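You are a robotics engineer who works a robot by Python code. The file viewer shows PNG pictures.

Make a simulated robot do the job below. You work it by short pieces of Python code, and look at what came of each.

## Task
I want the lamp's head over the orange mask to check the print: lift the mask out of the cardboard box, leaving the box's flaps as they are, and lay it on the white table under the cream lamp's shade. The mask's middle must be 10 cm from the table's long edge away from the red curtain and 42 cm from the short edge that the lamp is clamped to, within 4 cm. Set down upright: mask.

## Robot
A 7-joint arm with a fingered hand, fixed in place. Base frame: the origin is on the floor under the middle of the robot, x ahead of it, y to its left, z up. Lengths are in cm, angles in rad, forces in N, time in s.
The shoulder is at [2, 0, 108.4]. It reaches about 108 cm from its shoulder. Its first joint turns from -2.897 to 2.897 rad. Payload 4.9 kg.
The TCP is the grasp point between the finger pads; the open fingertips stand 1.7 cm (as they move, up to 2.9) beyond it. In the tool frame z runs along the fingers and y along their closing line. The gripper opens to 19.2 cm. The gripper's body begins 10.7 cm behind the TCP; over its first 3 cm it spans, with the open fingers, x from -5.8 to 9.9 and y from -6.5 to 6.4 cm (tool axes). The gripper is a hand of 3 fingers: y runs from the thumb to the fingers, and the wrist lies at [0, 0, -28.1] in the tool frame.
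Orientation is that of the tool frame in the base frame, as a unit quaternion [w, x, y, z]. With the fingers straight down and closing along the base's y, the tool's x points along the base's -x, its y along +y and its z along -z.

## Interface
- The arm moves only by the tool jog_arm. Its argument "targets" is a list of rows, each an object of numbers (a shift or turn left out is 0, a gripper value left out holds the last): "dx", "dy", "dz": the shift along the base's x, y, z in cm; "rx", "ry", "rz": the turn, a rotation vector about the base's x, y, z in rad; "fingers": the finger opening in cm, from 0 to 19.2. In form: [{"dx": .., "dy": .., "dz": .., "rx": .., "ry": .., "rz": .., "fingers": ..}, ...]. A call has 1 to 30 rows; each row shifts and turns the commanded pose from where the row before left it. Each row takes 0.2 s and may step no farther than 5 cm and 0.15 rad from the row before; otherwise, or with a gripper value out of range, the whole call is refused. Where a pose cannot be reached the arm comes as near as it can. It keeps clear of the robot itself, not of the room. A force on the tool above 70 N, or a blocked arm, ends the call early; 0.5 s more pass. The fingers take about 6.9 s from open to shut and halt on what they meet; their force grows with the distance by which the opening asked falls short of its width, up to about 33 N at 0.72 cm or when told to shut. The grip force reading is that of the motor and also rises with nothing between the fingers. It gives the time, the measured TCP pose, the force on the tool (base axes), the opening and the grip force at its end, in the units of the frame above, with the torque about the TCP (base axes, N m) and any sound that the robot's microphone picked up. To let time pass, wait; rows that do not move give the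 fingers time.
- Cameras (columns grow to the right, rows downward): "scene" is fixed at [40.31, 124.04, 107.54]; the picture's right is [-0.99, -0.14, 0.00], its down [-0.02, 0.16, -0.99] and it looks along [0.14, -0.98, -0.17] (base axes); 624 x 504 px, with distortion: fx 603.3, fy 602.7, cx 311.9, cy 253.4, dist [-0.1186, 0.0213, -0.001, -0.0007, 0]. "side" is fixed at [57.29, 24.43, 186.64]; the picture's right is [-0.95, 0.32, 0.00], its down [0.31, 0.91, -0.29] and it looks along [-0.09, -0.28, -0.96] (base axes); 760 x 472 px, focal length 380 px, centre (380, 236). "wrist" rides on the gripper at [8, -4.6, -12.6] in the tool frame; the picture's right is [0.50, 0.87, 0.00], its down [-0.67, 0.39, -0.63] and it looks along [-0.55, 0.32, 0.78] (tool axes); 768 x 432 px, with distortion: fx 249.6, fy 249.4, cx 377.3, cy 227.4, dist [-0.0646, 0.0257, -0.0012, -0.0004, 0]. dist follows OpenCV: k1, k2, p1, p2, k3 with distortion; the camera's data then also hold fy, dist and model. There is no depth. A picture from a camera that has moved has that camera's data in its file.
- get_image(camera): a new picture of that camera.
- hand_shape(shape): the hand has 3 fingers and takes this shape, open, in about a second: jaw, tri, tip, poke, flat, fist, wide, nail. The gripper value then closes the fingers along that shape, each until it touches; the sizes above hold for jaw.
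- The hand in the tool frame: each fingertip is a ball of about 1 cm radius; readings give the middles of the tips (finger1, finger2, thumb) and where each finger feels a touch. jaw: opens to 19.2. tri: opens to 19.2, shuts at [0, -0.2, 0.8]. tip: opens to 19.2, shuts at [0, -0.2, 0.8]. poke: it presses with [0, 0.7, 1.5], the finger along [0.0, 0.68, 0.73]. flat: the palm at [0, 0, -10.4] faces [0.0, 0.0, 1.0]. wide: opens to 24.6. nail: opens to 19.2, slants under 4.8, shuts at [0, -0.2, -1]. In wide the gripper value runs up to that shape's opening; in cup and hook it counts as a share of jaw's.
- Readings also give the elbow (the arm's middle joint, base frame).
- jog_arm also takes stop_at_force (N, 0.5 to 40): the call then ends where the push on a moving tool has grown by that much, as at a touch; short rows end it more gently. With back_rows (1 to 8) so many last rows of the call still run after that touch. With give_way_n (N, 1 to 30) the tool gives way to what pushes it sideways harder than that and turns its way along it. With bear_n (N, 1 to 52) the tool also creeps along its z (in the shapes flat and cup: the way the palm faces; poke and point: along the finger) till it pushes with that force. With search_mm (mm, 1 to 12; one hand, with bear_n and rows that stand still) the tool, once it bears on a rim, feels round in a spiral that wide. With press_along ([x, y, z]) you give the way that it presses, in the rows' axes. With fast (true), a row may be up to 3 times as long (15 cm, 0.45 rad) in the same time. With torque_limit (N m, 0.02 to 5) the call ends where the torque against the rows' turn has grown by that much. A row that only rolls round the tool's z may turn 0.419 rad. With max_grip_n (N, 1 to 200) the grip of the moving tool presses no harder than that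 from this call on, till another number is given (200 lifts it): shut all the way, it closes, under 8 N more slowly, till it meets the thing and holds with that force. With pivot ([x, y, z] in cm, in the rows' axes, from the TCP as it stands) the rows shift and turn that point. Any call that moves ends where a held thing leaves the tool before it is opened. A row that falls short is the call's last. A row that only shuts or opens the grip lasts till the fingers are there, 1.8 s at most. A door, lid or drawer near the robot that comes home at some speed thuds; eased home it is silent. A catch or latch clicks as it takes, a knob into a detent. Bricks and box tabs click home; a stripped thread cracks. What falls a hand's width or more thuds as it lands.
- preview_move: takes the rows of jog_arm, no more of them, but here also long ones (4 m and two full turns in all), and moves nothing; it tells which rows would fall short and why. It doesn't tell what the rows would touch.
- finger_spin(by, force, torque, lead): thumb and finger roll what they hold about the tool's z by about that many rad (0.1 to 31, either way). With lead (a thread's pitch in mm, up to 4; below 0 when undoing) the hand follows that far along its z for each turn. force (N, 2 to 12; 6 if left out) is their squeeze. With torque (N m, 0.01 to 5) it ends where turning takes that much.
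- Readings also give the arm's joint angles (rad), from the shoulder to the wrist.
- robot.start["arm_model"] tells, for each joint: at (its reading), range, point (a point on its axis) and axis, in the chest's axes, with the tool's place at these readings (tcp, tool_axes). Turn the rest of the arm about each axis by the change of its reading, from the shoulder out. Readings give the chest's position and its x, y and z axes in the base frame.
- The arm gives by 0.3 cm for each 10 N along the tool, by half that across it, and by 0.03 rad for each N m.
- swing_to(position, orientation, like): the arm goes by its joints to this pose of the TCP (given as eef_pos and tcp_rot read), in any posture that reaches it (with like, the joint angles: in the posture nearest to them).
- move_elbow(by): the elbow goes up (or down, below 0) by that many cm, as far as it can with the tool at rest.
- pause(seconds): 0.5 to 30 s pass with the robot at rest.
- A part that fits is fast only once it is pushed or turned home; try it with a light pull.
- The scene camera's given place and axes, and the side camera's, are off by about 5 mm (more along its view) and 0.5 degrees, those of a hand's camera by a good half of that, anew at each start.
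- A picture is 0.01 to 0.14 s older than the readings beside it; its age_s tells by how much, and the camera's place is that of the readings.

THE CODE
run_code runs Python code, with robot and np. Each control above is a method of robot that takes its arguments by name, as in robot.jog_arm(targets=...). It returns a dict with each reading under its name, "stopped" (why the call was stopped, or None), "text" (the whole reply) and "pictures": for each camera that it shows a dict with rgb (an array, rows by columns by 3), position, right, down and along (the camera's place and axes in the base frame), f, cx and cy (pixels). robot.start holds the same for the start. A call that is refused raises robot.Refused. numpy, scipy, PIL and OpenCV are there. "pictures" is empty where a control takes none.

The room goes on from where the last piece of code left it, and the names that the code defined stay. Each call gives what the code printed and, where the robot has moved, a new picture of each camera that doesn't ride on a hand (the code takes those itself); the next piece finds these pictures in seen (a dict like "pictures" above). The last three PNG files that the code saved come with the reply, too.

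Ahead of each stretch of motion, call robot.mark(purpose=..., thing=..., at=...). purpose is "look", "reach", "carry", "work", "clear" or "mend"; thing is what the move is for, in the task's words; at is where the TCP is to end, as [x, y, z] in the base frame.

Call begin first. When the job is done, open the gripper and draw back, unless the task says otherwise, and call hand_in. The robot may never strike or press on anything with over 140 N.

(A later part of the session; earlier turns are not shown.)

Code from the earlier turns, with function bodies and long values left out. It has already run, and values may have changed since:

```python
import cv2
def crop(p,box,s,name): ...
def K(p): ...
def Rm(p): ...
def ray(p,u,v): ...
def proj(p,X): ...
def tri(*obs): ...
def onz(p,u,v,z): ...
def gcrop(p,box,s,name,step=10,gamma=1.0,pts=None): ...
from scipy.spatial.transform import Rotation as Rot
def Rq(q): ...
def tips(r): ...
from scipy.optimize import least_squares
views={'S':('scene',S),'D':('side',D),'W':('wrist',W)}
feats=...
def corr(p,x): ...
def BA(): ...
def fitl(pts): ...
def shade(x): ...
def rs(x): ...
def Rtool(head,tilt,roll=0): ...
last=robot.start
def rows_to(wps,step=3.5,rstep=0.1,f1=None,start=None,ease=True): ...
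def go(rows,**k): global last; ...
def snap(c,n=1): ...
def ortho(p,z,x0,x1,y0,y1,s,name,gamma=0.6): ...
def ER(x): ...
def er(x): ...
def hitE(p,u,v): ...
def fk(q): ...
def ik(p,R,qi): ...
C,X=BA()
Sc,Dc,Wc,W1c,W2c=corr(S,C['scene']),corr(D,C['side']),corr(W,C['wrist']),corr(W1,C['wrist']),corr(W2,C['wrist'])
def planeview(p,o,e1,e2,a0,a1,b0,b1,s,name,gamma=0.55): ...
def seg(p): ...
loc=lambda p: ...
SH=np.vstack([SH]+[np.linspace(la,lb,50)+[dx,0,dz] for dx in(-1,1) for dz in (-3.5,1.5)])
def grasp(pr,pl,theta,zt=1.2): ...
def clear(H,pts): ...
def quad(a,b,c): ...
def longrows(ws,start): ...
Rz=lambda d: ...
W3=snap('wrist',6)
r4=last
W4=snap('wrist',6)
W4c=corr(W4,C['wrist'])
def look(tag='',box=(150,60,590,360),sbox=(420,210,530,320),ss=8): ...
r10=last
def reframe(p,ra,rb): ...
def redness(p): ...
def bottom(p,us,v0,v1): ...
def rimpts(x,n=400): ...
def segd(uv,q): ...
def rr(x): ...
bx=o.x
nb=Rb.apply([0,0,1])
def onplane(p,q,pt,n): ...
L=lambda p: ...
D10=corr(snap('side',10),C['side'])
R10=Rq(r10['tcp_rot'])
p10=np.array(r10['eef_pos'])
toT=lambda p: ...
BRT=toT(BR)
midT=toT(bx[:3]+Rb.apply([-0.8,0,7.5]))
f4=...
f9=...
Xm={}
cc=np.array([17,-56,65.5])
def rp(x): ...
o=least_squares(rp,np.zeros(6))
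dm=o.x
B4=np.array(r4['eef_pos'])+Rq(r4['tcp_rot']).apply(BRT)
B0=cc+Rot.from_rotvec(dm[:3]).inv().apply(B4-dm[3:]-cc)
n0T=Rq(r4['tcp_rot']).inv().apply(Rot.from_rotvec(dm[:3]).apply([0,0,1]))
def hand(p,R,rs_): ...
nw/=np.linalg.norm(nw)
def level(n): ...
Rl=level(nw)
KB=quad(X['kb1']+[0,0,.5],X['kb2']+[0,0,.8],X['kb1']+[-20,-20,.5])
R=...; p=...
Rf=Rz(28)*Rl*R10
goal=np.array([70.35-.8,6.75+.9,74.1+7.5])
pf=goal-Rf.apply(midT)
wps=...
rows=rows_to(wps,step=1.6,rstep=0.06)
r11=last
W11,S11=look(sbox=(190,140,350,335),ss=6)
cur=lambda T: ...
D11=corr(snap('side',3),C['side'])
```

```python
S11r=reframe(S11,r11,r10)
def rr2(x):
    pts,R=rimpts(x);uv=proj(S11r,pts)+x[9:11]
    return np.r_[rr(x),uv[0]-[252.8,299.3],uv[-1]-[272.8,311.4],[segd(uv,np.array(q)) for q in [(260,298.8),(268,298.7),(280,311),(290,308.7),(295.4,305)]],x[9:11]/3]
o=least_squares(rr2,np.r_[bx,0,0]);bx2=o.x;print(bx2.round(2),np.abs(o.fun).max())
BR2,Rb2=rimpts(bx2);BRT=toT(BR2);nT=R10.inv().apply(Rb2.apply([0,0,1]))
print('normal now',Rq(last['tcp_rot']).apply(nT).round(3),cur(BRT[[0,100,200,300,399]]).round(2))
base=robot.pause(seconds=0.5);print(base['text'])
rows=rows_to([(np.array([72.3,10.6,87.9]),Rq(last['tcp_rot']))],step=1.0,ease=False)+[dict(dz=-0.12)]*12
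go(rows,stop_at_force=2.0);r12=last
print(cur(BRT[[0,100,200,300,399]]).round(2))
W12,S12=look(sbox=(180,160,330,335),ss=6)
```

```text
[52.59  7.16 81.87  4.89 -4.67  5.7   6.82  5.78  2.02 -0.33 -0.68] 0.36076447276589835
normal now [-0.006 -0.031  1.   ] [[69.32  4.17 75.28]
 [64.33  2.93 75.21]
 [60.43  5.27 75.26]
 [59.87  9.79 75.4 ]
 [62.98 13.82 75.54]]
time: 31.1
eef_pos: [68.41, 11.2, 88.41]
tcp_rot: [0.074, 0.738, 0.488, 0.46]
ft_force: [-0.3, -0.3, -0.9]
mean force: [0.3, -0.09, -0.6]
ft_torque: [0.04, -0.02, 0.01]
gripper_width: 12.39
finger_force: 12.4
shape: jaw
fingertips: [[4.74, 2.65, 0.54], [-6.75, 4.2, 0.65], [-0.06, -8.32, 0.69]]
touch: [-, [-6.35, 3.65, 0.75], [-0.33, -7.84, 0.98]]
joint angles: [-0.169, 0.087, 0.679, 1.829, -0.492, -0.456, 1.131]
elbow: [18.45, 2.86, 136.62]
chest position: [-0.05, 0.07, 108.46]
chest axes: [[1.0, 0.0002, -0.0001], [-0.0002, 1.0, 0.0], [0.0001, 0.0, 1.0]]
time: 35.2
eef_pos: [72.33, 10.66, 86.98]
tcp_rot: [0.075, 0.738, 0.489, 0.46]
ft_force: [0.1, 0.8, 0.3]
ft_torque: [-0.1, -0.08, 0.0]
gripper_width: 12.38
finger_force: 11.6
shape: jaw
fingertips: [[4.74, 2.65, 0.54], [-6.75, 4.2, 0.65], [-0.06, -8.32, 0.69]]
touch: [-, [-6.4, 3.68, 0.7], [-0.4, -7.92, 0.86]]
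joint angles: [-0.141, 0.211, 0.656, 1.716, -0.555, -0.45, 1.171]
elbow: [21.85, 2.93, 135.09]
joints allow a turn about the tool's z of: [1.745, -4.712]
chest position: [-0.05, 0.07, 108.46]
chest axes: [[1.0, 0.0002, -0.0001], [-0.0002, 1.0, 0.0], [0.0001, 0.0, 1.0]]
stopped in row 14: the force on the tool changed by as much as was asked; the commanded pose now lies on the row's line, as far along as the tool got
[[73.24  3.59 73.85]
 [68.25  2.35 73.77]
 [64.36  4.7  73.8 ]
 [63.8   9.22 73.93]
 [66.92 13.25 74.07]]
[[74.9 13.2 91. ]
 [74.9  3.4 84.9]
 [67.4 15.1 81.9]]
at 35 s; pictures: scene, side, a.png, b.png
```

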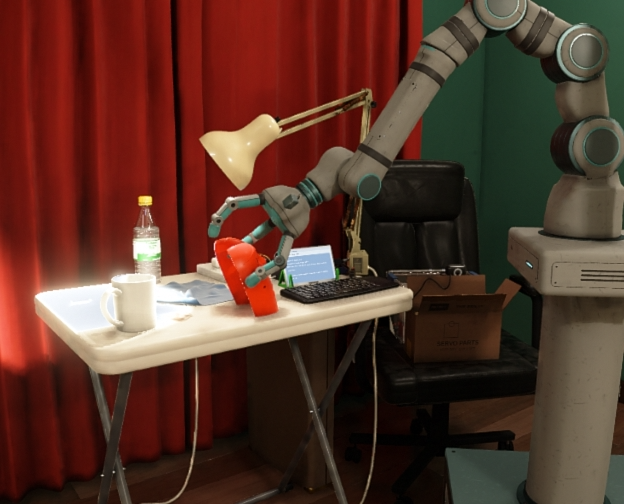

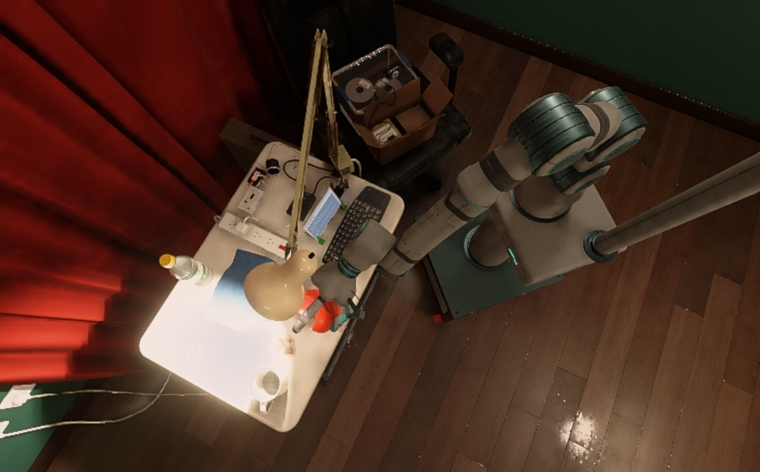

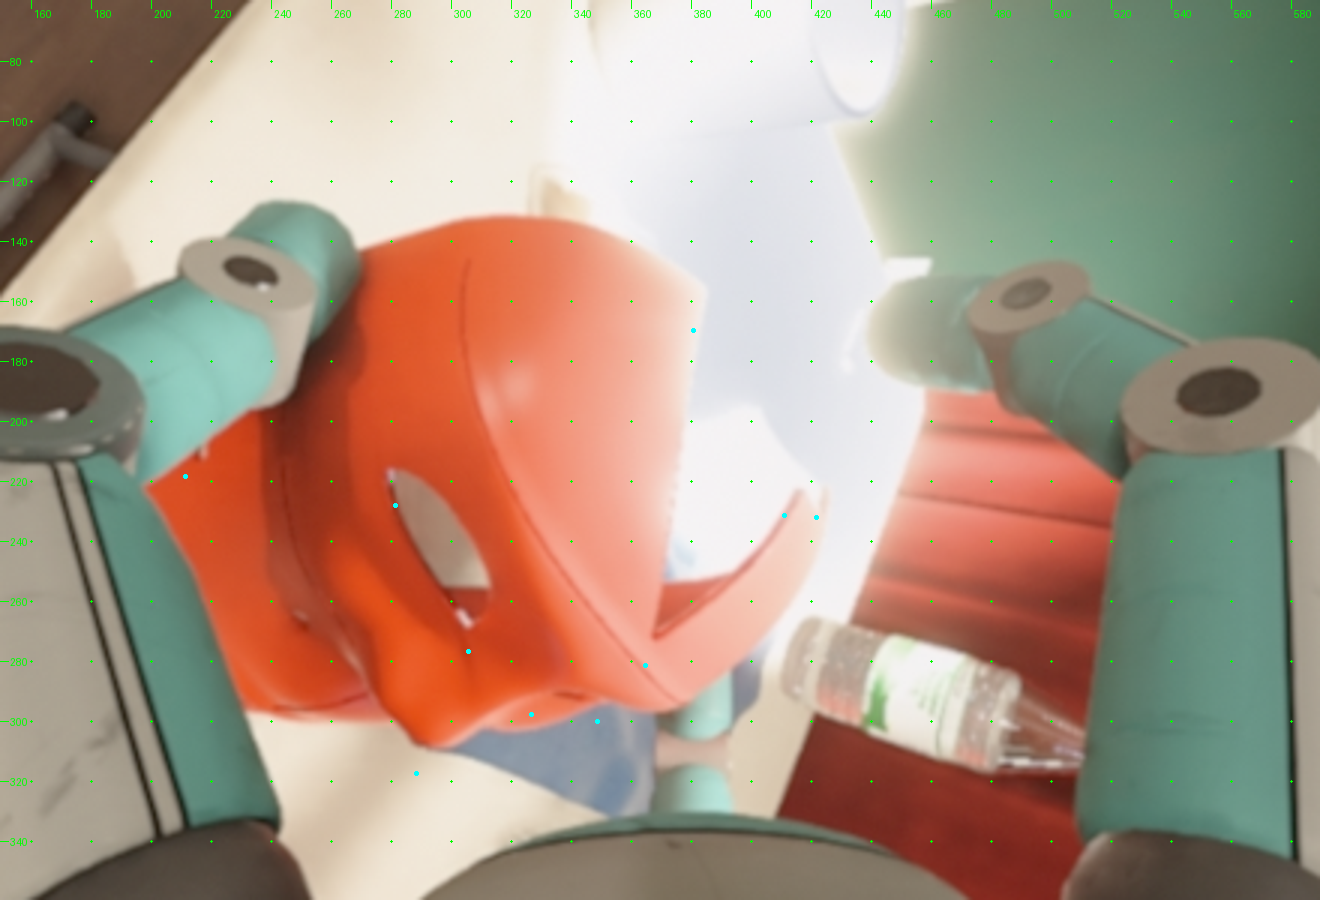

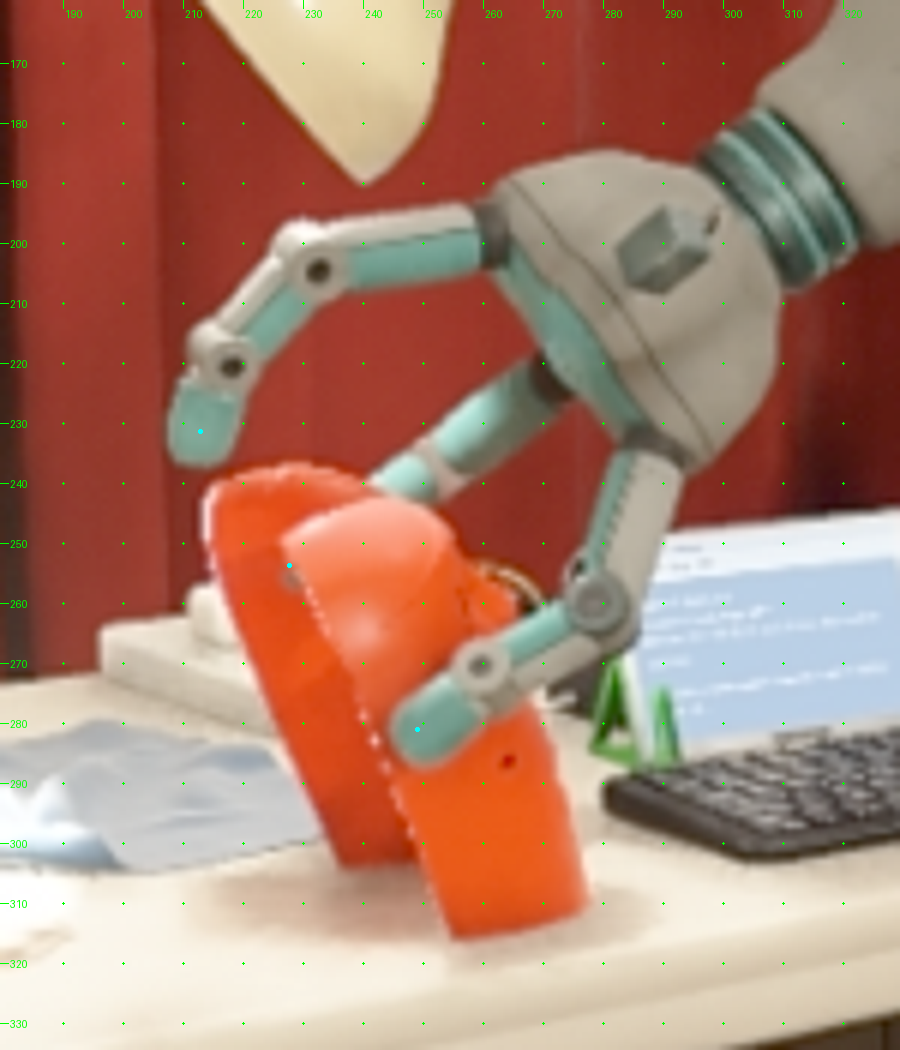

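```python
def ft(n=6):
    F=[];T=[]
    for i in range(n):
        r=robot.pause(seconds=0.5);F.append(r['mean force']);T.append(r['ft_torque'])
    return np.mean(F,0),np.mean(T,0)
g=robot.get_image(camera='scene');print([k for k in g],g['text'][:300])
F,T=ft(4);print(F,T)
wgt=np.array([0,0,-0.65]);rc=(cur(midT)-last['eef_pos'])/100
Fc=F-wgt;Tc=T-np.cross(rc,wgt);rz=-0.131
print('contact',Fc,Tc,np.array(last['eef_pos'][:2])+100*np.array([(rz*Fc[0]-Tc[1])/Fc[2],(Tc[0]+rz*Fc[1])/Fc[2]]))
```

```text
['stopped', 'text', 'taken', 'pictures'] taken
[0.1425 0.07   0.4525] [-0.055  -0.0475 -0.005 ]
contact [0.1425 0.07   1.1025] [-0.07330988 -0.02908843 -0.005     ] [73.27520894  3.17883131]
at 37 s; pictures: scene, side
```

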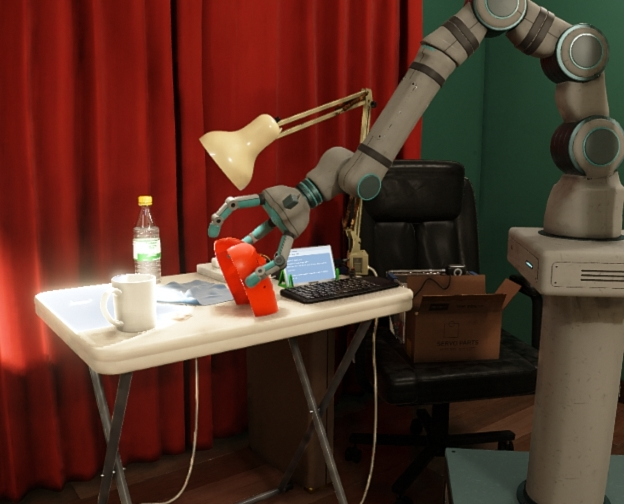

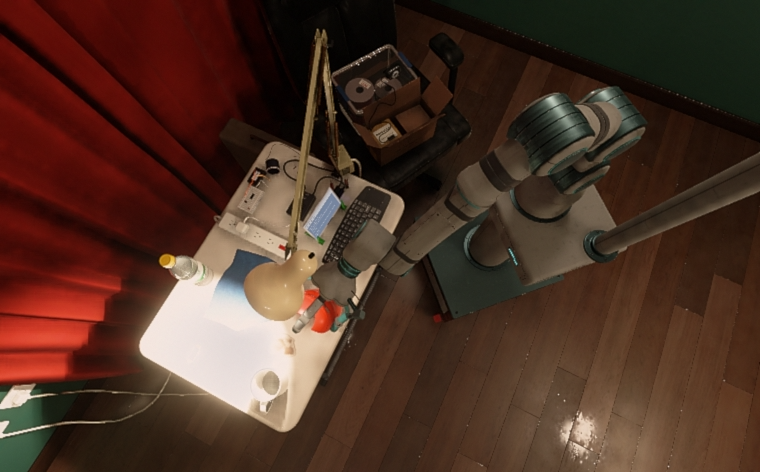

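```python
axr=np.array([0.839,0.545,0])*-0.007
piv=np.array([72,3.0,73.85])-last['eef_pos']
go([dict(rx=float(axr[0]),ry=float(axr[1]))]*4,pivot=[float(x) for x in piv],stop_at_force=2.5)
def cop(n=4):
    F,T=ft(n);rc=(cur(midT)-last['eef_pos'])/100;Fc=F-wgt;Tc=T-np.cross(rc,wgt)
    print('contact',Fc.round(2),Tc.round(3),np.array(last['eef_pos'][:2])+100*np.array([(rz*Fc[0]-Tc[1])/Fc[2],(Tc[0]+rz*Fc[1])/Fc[2]]))
cop(3)
print(cur(BRT[[0,100,200,300,399]]).round(2));r13=last
W13,S13=look(sbox=(195,215,305,330),ss=9)
```

```text
time: 38.5
eef_pos: [72.07, 10.75, 86.91]
tcp_rot: [0.085, 0.735, 0.492, 0.46]
ft_force: [0.4, -0.1, 0.4]
ft_torque: [-0.02, -0.04, 0.03]
gripper_width: 12.38
finger_force: 11.1
shape: jaw
fingertips: [[4.74, 2.65, 0.54], [-6.75, 4.2, 0.65], [-0.06, -8.32, 0.69]]
touch: [-, [-6.43, 3.69, 0.73], [-0.36, -7.9, 0.98]]
joint angles: [-0.157, 0.202, 0.672, 1.709, -0.496, -0.449, 1.108]
elbow: [21.83, 3.03, 134.69]
joints allow a turn about the tool's z of: [1.92, -4.538]
chest position: [-0.05, 0.07, 108.46]
chest axes: [[1.0, 0.0002, -0.0001], [-0.0002, 1.0, 0.0], [0.0001, 0.0, 1.0]]
contact [-0.07  0.13  1.09] [-0.056 -0.002 -0.02 ] [73.13721797  4.06704467]
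[[73.13  3.44 73.92]
 [68.14  2.21 73.81]
 [64.25  4.57 73.75]
 [63.7   9.09 73.79]
 [66.82 13.12 73.9 ]]
[[74.6 13.4 90.9]
 [74.6  3.5 85. ]
 [67.2 15.1 81.7]]
at 40 s; pictures: scene, side, a.png, b.png
```

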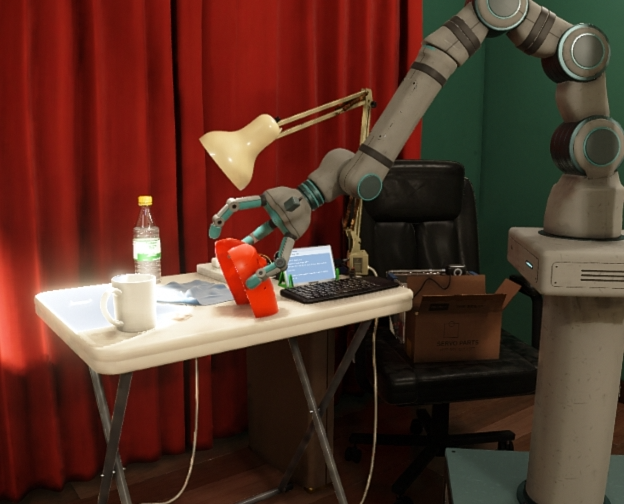

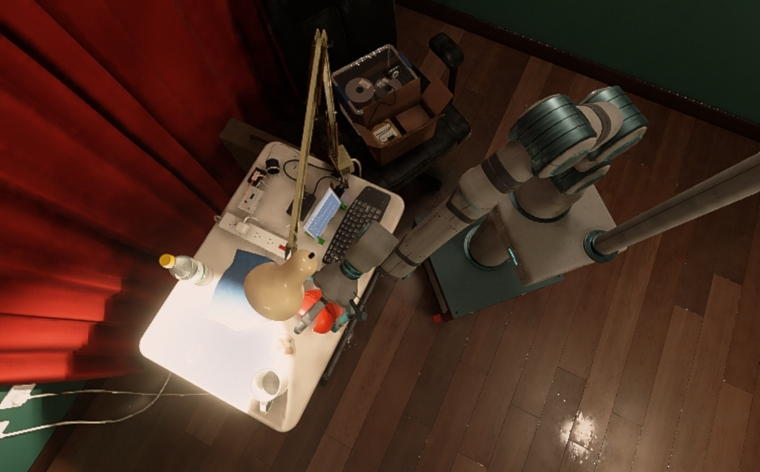

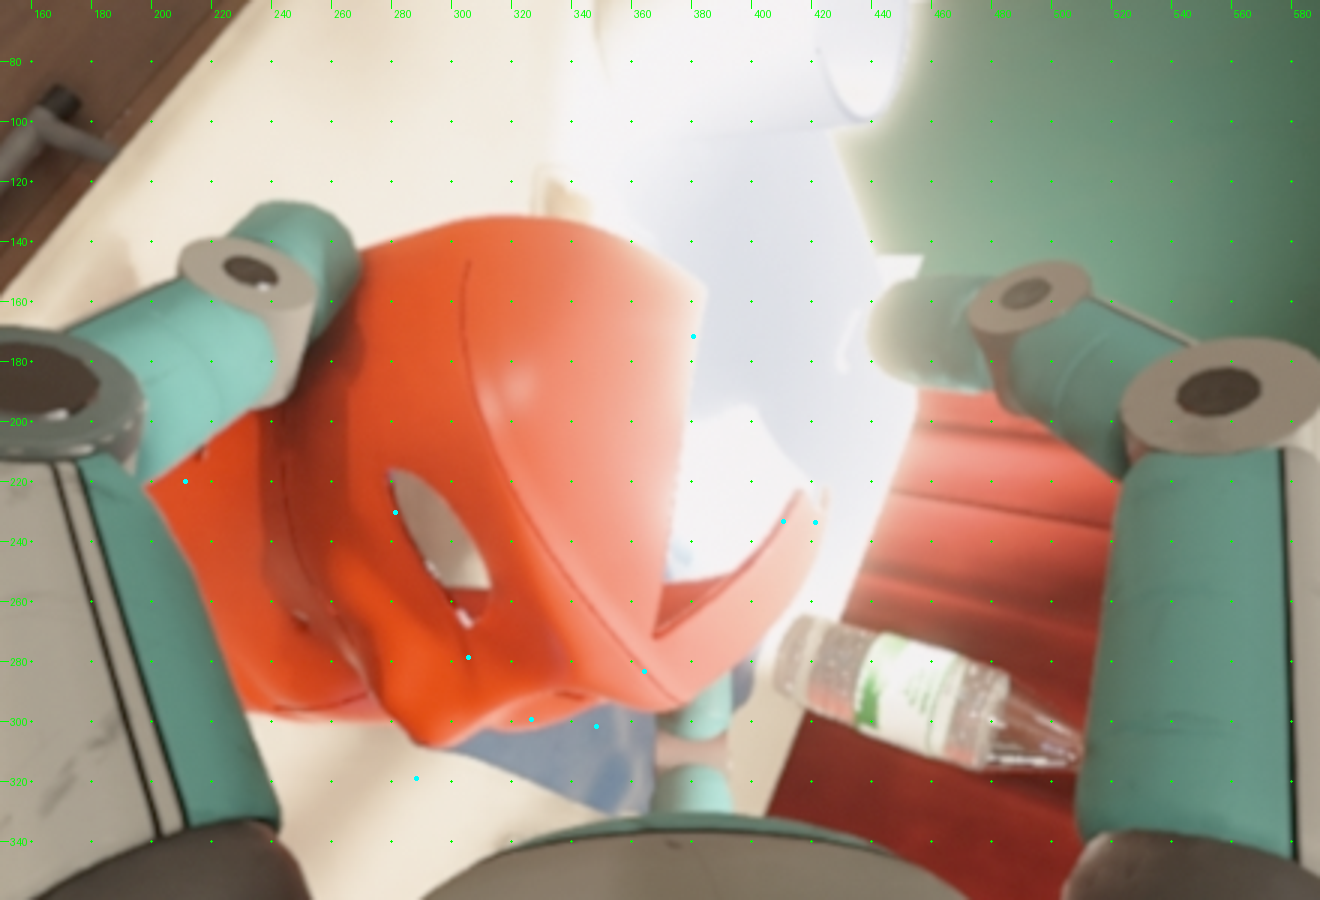

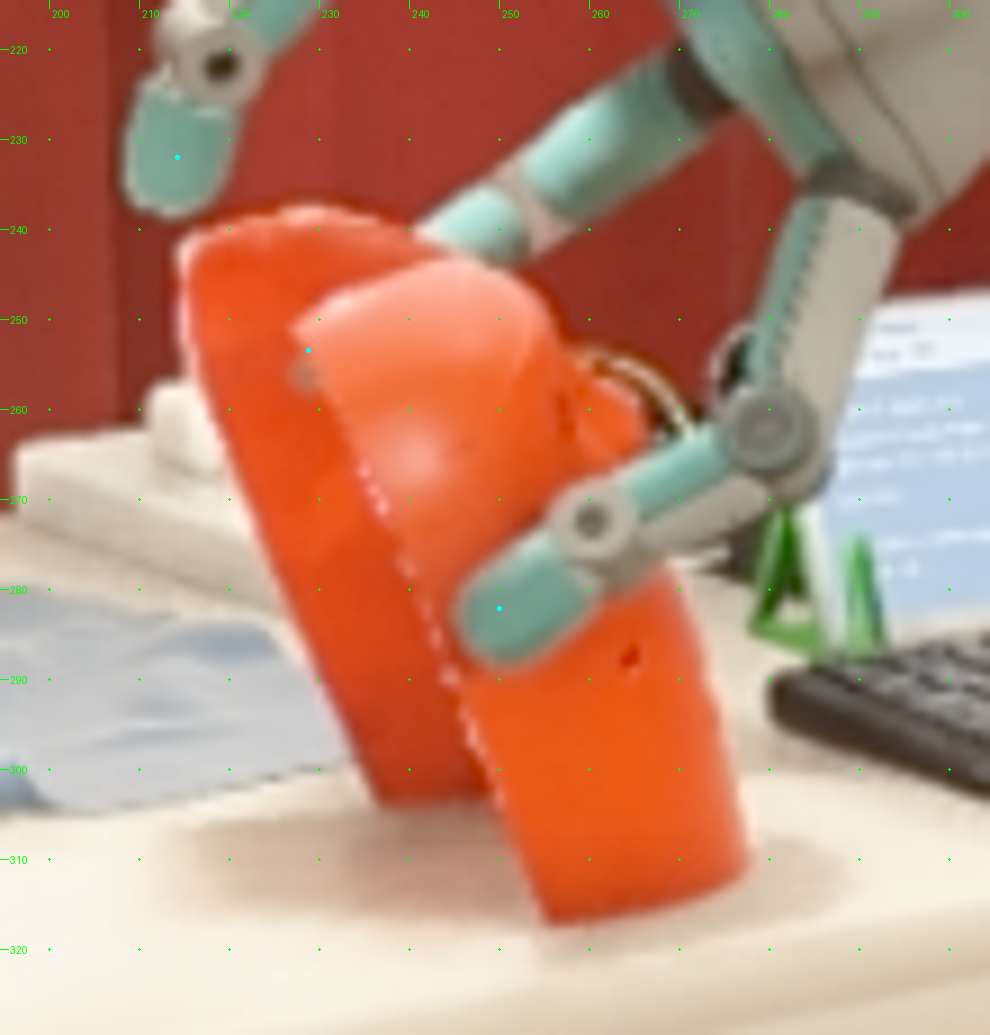

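```python
axr=np.array([-0.51,-0.86,0])*0.008
piv=np.array([73.1,3.5,73.9])-last['eef_pos']
go([dict(rx=float(axr[0]),ry=float(axr[1]),dz=-0.02)]*5,pivot=[float(x) for x in piv],stop_at_force=2.5)
cop(3)
print(cur(BRT[[0,100,200,300,399]]).round(2));r14=last
W14,S14=look(sbox=(195,215,305,330),ss=9)
```

```text
time: 41.2
eef_pos: [72.0, 11.14, 86.86]
tcp_rot: [0.089, 0.732, 0.493, 0.461]
ft_force: [0.3, -0.2, 1.0]
ft_torque: [0.08, 0.05, 0.01]
gripper_width: 12.38
finger_force: 12.4
shape: jaw
fingertips: [[4.74, 2.65, 0.54], [-6.98, 4.38, 0.74], [0.04, -8.34, 0.73]]
touch: [-, [-6.58, 3.68, 0.71], [-0.43, -7.81, 0.88]]
joint angles: [-0.164, 0.197, 0.681, 1.707, -0.468, -0.452, 1.079]
elbow: [21.84, 3.38, 134.78]
joints allow a turn about the tool's z of: [1.92, -4.538]
chest position: [-0.05, 0.07, 108.46]
chest axes: [[1.0, 0.0002, 0.0], [-0.0002, 1.0, 0.0], [0.0, 0.0, 1.0]]
stopped in row 3: the force on the tool changed by as much as was asked; the commanded pose now lies on the row's line, as far along as the tool got
contact [0.07 0.11 1.97] [ 0.104  0.081 -0.037] [67.42868996 15.71048039]
[[73.17  3.75 73.93]
 [68.18  2.52 73.78]
 [64.29  4.87 73.68]
 [63.73  9.39 73.68]
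 [66.85 13.42 73.79]]
[[74.5 13.8 90.9]
 [74.8  3.6 84.9]
 [67.2 15.6 81.6]]
at 43 s; pictures: scene, side, a.png, b.png
```

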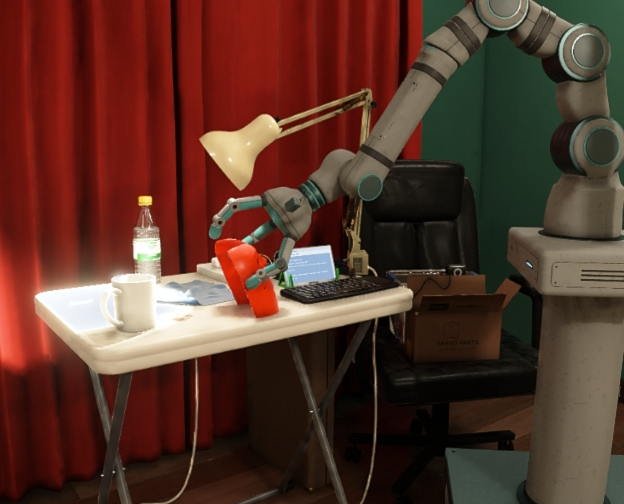

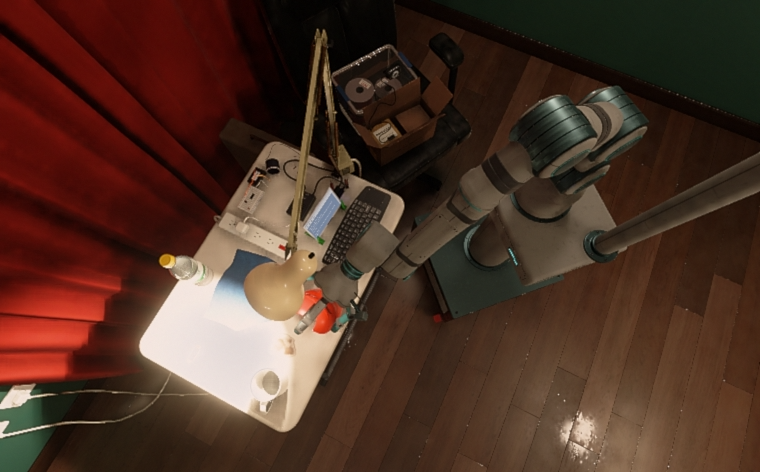

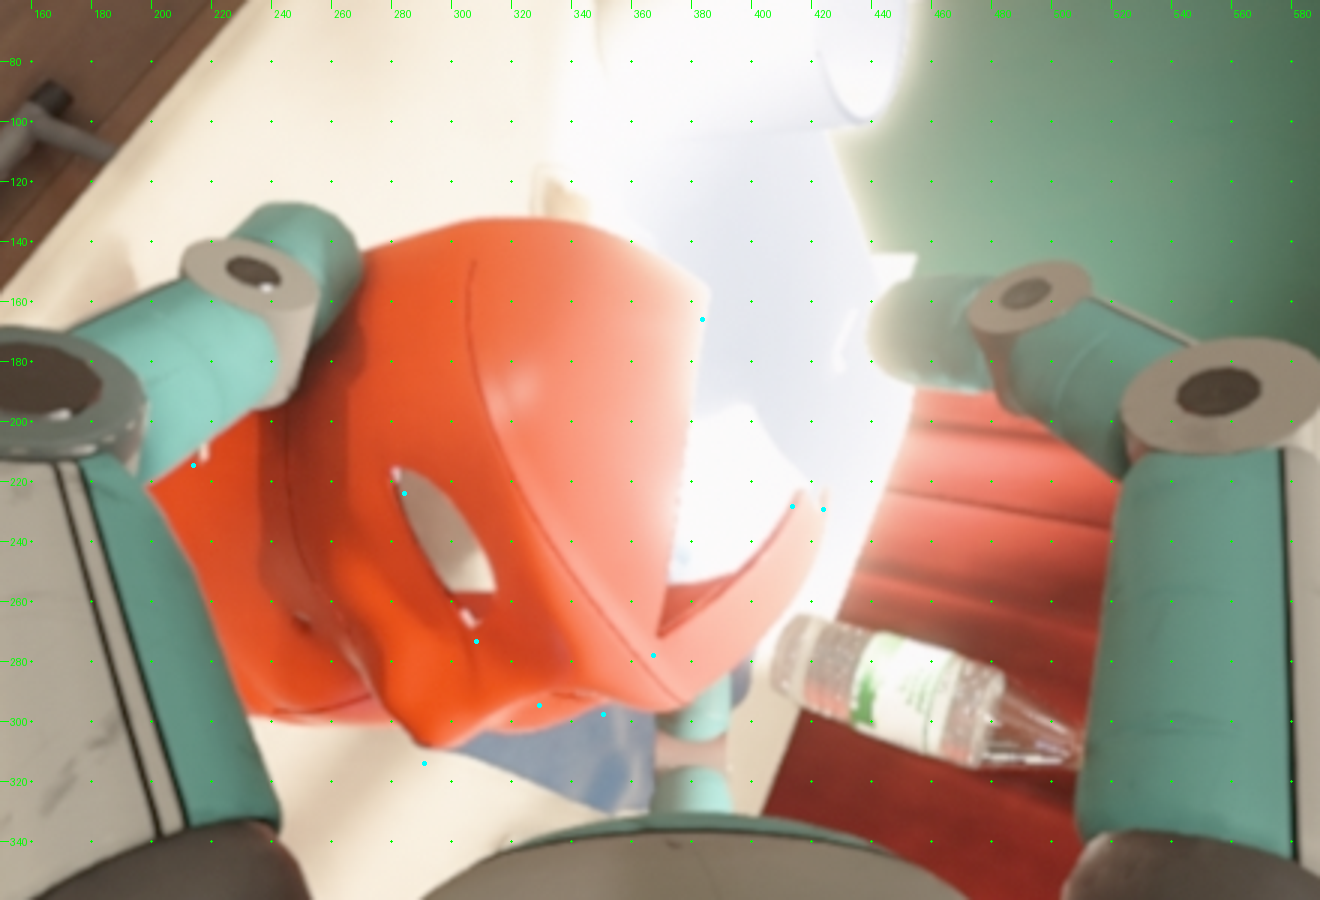

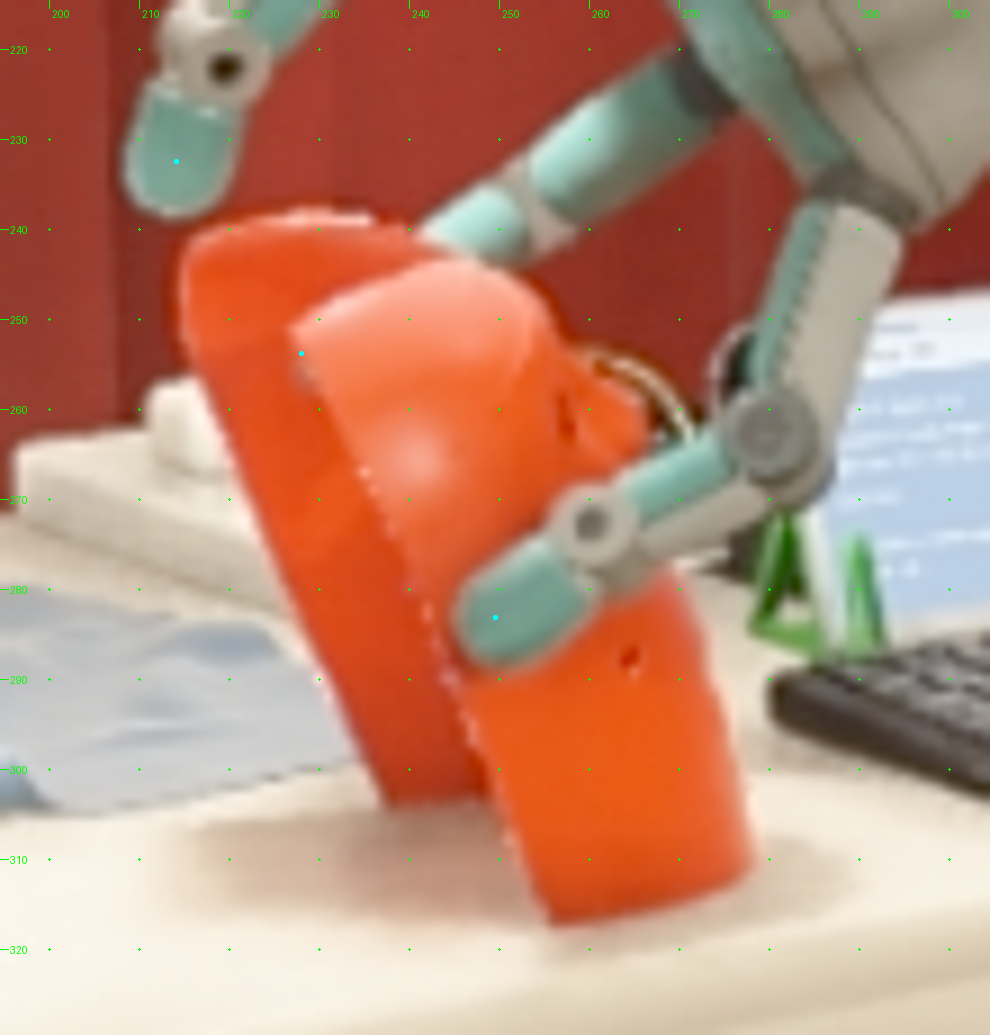

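```python
axr=np.array([0.545,-0.839,0])*0.008+np.array([0.839,0.545,0])*0.0015
piv=np.array([70.0,8.6,73.85])-last['eef_pos']
go([dict(rx=float(axr[0]),ry=float(axr[1]))]*4,pivot=[float(x) for x in piv],stop_at_force=2.0)
cop(3)
print(cur(BRT[[0,100,200,300,399]]).round(2));r15=last
W15,S15=look(sbox=(195,215,305,330),ss=9)
def flow(a,b,qs,w=15):
    ga,gb=[np.ascontiguousarray(x['rgb'][...,1]) for x in (a,b)];q=np.array(qs,np.float32)[:,None]
    n,st,e=cv2.calcOpticalFlowPyrLK(ga,gb,q,None,winSize=(w,w),maxLevel=2);return (n-q)[:,0].round(1).tolist()
wq=[(368,272),(281,216),(292,308),(216,210),(315,256)];sq=[(237,304),(255.5,317),(278,311),(227,251),(215,243),(264.5,287.5)]
print(flow(W13,W14,wq),flow(W14,W15,wq));print(flow(S13,S14,sq,9),flow(S14,S15,sq,9))
```

```text
time: 44.0
eef_pos: [71.77, 10.66, 86.88]
tcp_rot: [0.09, 0.728, 0.487, 0.475]
ft_force: [0.8, -0.3, 0.8]
ft_torque: [0.04, 0.04, 0.0]
gripper_width: 12.39
finger_force: 12.0
shape: jaw
fingertips: [[4.74, 2.65, 0.54], [-6.98, 4.38, 0.74], [0.04, -8.34, 0.73]]
touch: [-, [-6.49, 3.76, 0.72], [-0.36, -7.79, 0.91]]
joint angles: [-0.157, 0.19, 0.695, 1.717, -0.447, -0.494, 1.059]
elbow: [21.59, 3.05, 134.62]
joints allow a turn about the tool's z of: [1.92, -4.363]
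chest position: [-0.05, 0.07, 108.46]
chest axes: [[1.0, 0.0002, 0.0], [-0.0002, 1.0, 0.0], [0.0, 0.0, 1.0]]
contact [ 0.43 -0.51  1.88] [ 0.002  0.057 -0.017] [65.74130248 14.32392776]
[[73.26  3.49 73.86]
 [68.27  2.28 73.56]
 [64.39  4.64 73.39]
 [63.85  9.16 73.46]
 [66.97 13.18 73.72]]
[[74.2 13.3 91. ]
 [74.5  3.1 84.9]
 [67.1 15.2 81.6]]
[[1.399999976158142, -0.699999988079071], [-0.6000000238418579, -1.5], [0.4000000059604645, -0.10000000149011612], [0.10000000149011612, 1.399999976158142], [2.0999999046325684, 1.399999976158142]] [[1.0, -1.100000023841858], [3.0999999046325684, 0.699999988079071], [0.800000011920929, -0.20000000298023224], [-0.10000000149011612, -0.10000000149011612], [1.5, 1.2999999523162842]]
[[0.800000011920929, -0.0], [0.30000001192092896, 0.0], [0.6000000238418579, -0.10000000149011612], [-0.10000000149011612, 0.30000001192092896], [0.8999999761581421, -0.0], [0.20000000298023224, -0.20000000298023224]] [[0.800000011920929, -0.6000000238418579], [0.5, -0.20000000298023224], [0.800000011920929, -0.20000000298023224], [1.399999976158142, -0.5], [0.4000000059604645, -0.4000000059604645], [1.2000000476837158, -0.30000001192092896]]
at 46 s; pictures: scene, side, a.png, b.png
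```

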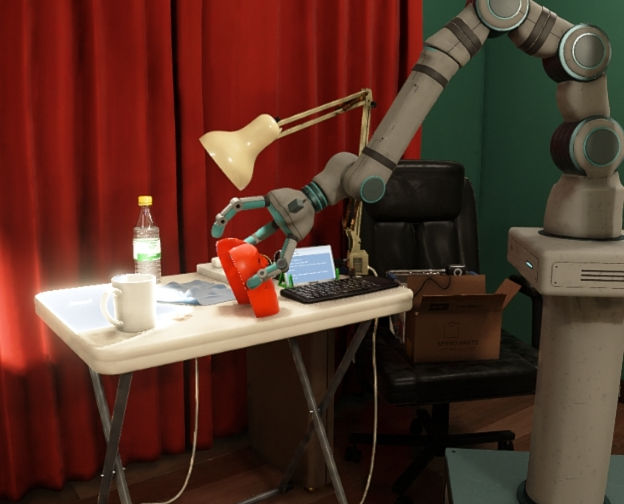

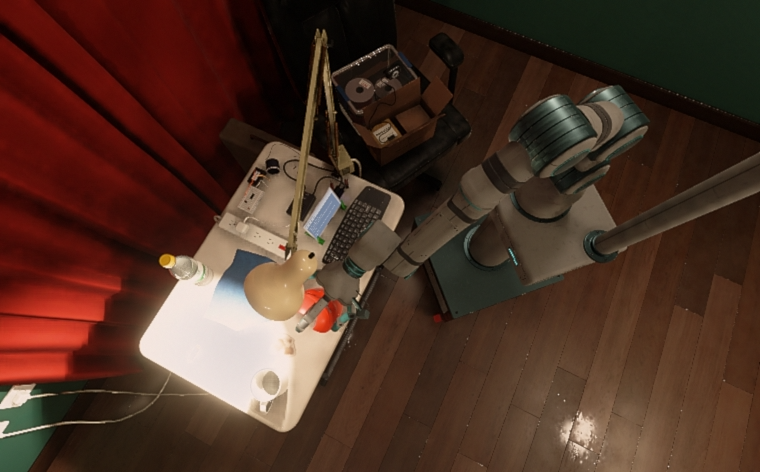

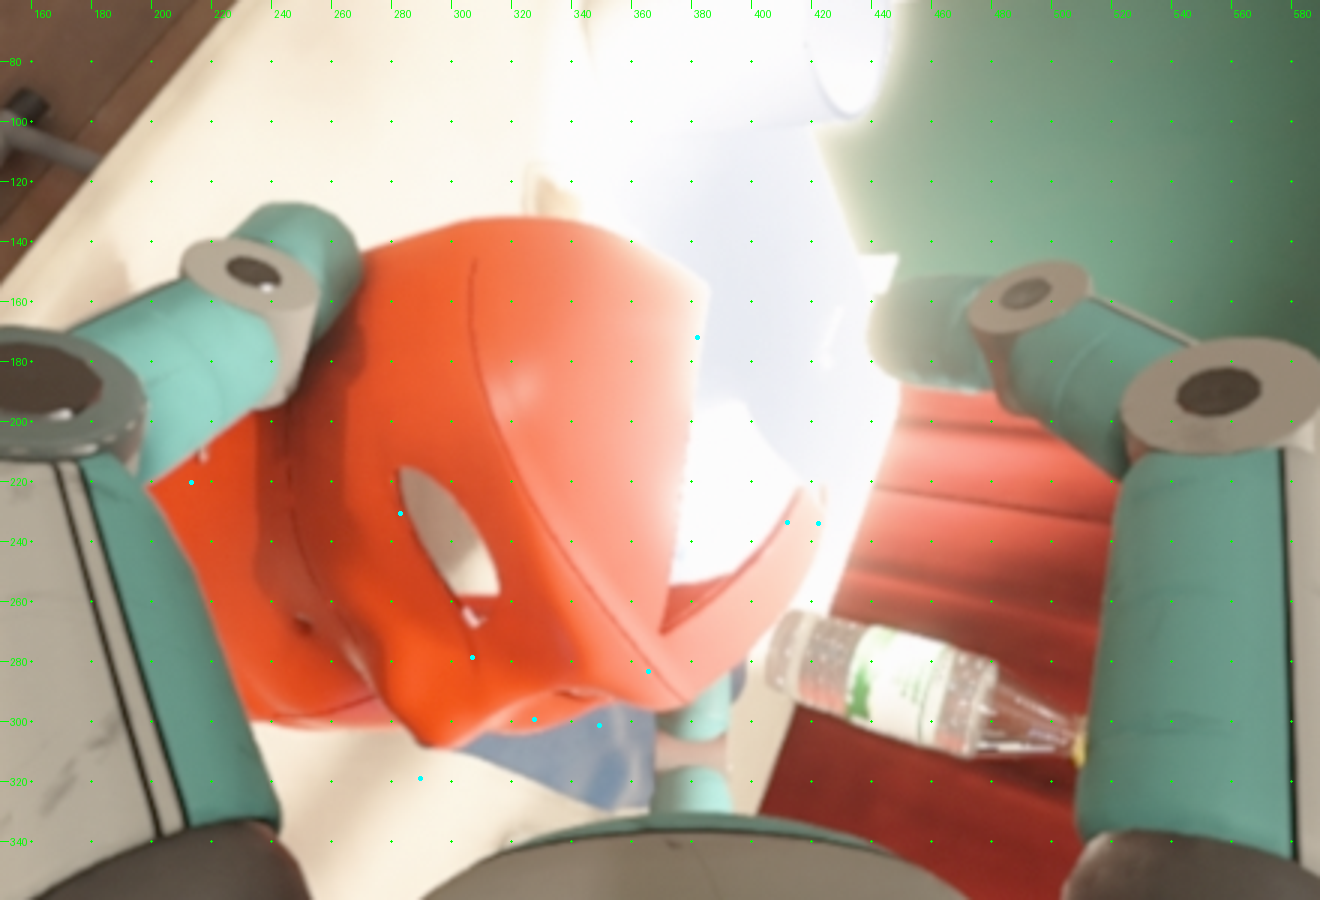

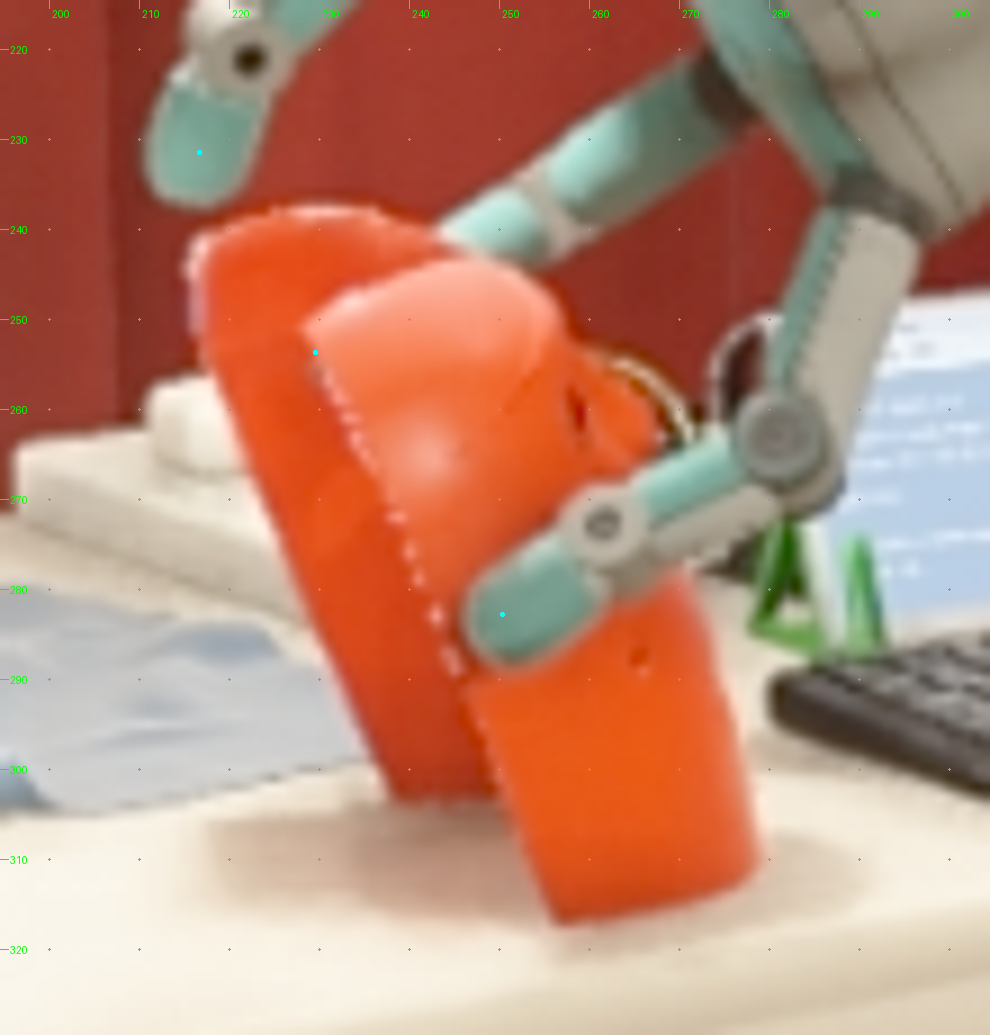

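```python
robot.mark(purpose='clear',thing='orange mask',at=[54,2,95])
go([dict(fingers=f) for f in (12.6,13.2,13.8,14.4,15.0,15.6,16.4,17.8)]+[dict(),dict()]);r16=last
W16,S16=look(sbox=(180,160,330,335),ss=6)
print(flow(S15,S16,sq,9))
```

```text
time: 49.3
eef_pos: [71.76, 10.68, 86.86]
tcp_rot: [0.089, 0.727, 0.488, 0.475]
ft_force: [-0.2, 1.1, 0.3]
mean force: [-0.03, 0.05, 0.31]
ft_torque: [-0.06, -0.03, 0.04]
gripper_width: 17.73
finger_force: 0.0
shape: jaw
fingertips: [[8.57, 4.93, 0.76], [-8.54, 4.89, 0.77], [0.02, -9.92, 0.89]]
joint angles: [-0.159, 0.19, 0.695, 1.716, -0.443, -0.494, 1.056]
elbow: [21.78, 2.89, 134.28]
joints allow a turn about the tool's z of: [1.92, -4.363]
chest position: [-0.05, 0.07, 108.46]
chest axes: [[1.0, 0.0002, -0.0001], [-0.0002, 1.0, 0.0], [0.0001, 0.0, 1.0]]
[[76.1 15.2 94.6]
 [74.8  1.7 84.2]
 [66.3 16.  80.5]]
[[0.20000000298023224, 0.5], [-1.0, -0.20000000298023224], [-0.800000011920929, -0.30000001192092896], [-1.399999976158142, -0.4000000059604645], [-10.800000190734863, -13.5], [1.899999976158142, 7.400000095367432]]
at 49 s; pictures: scene, side, a.png, b.png
```

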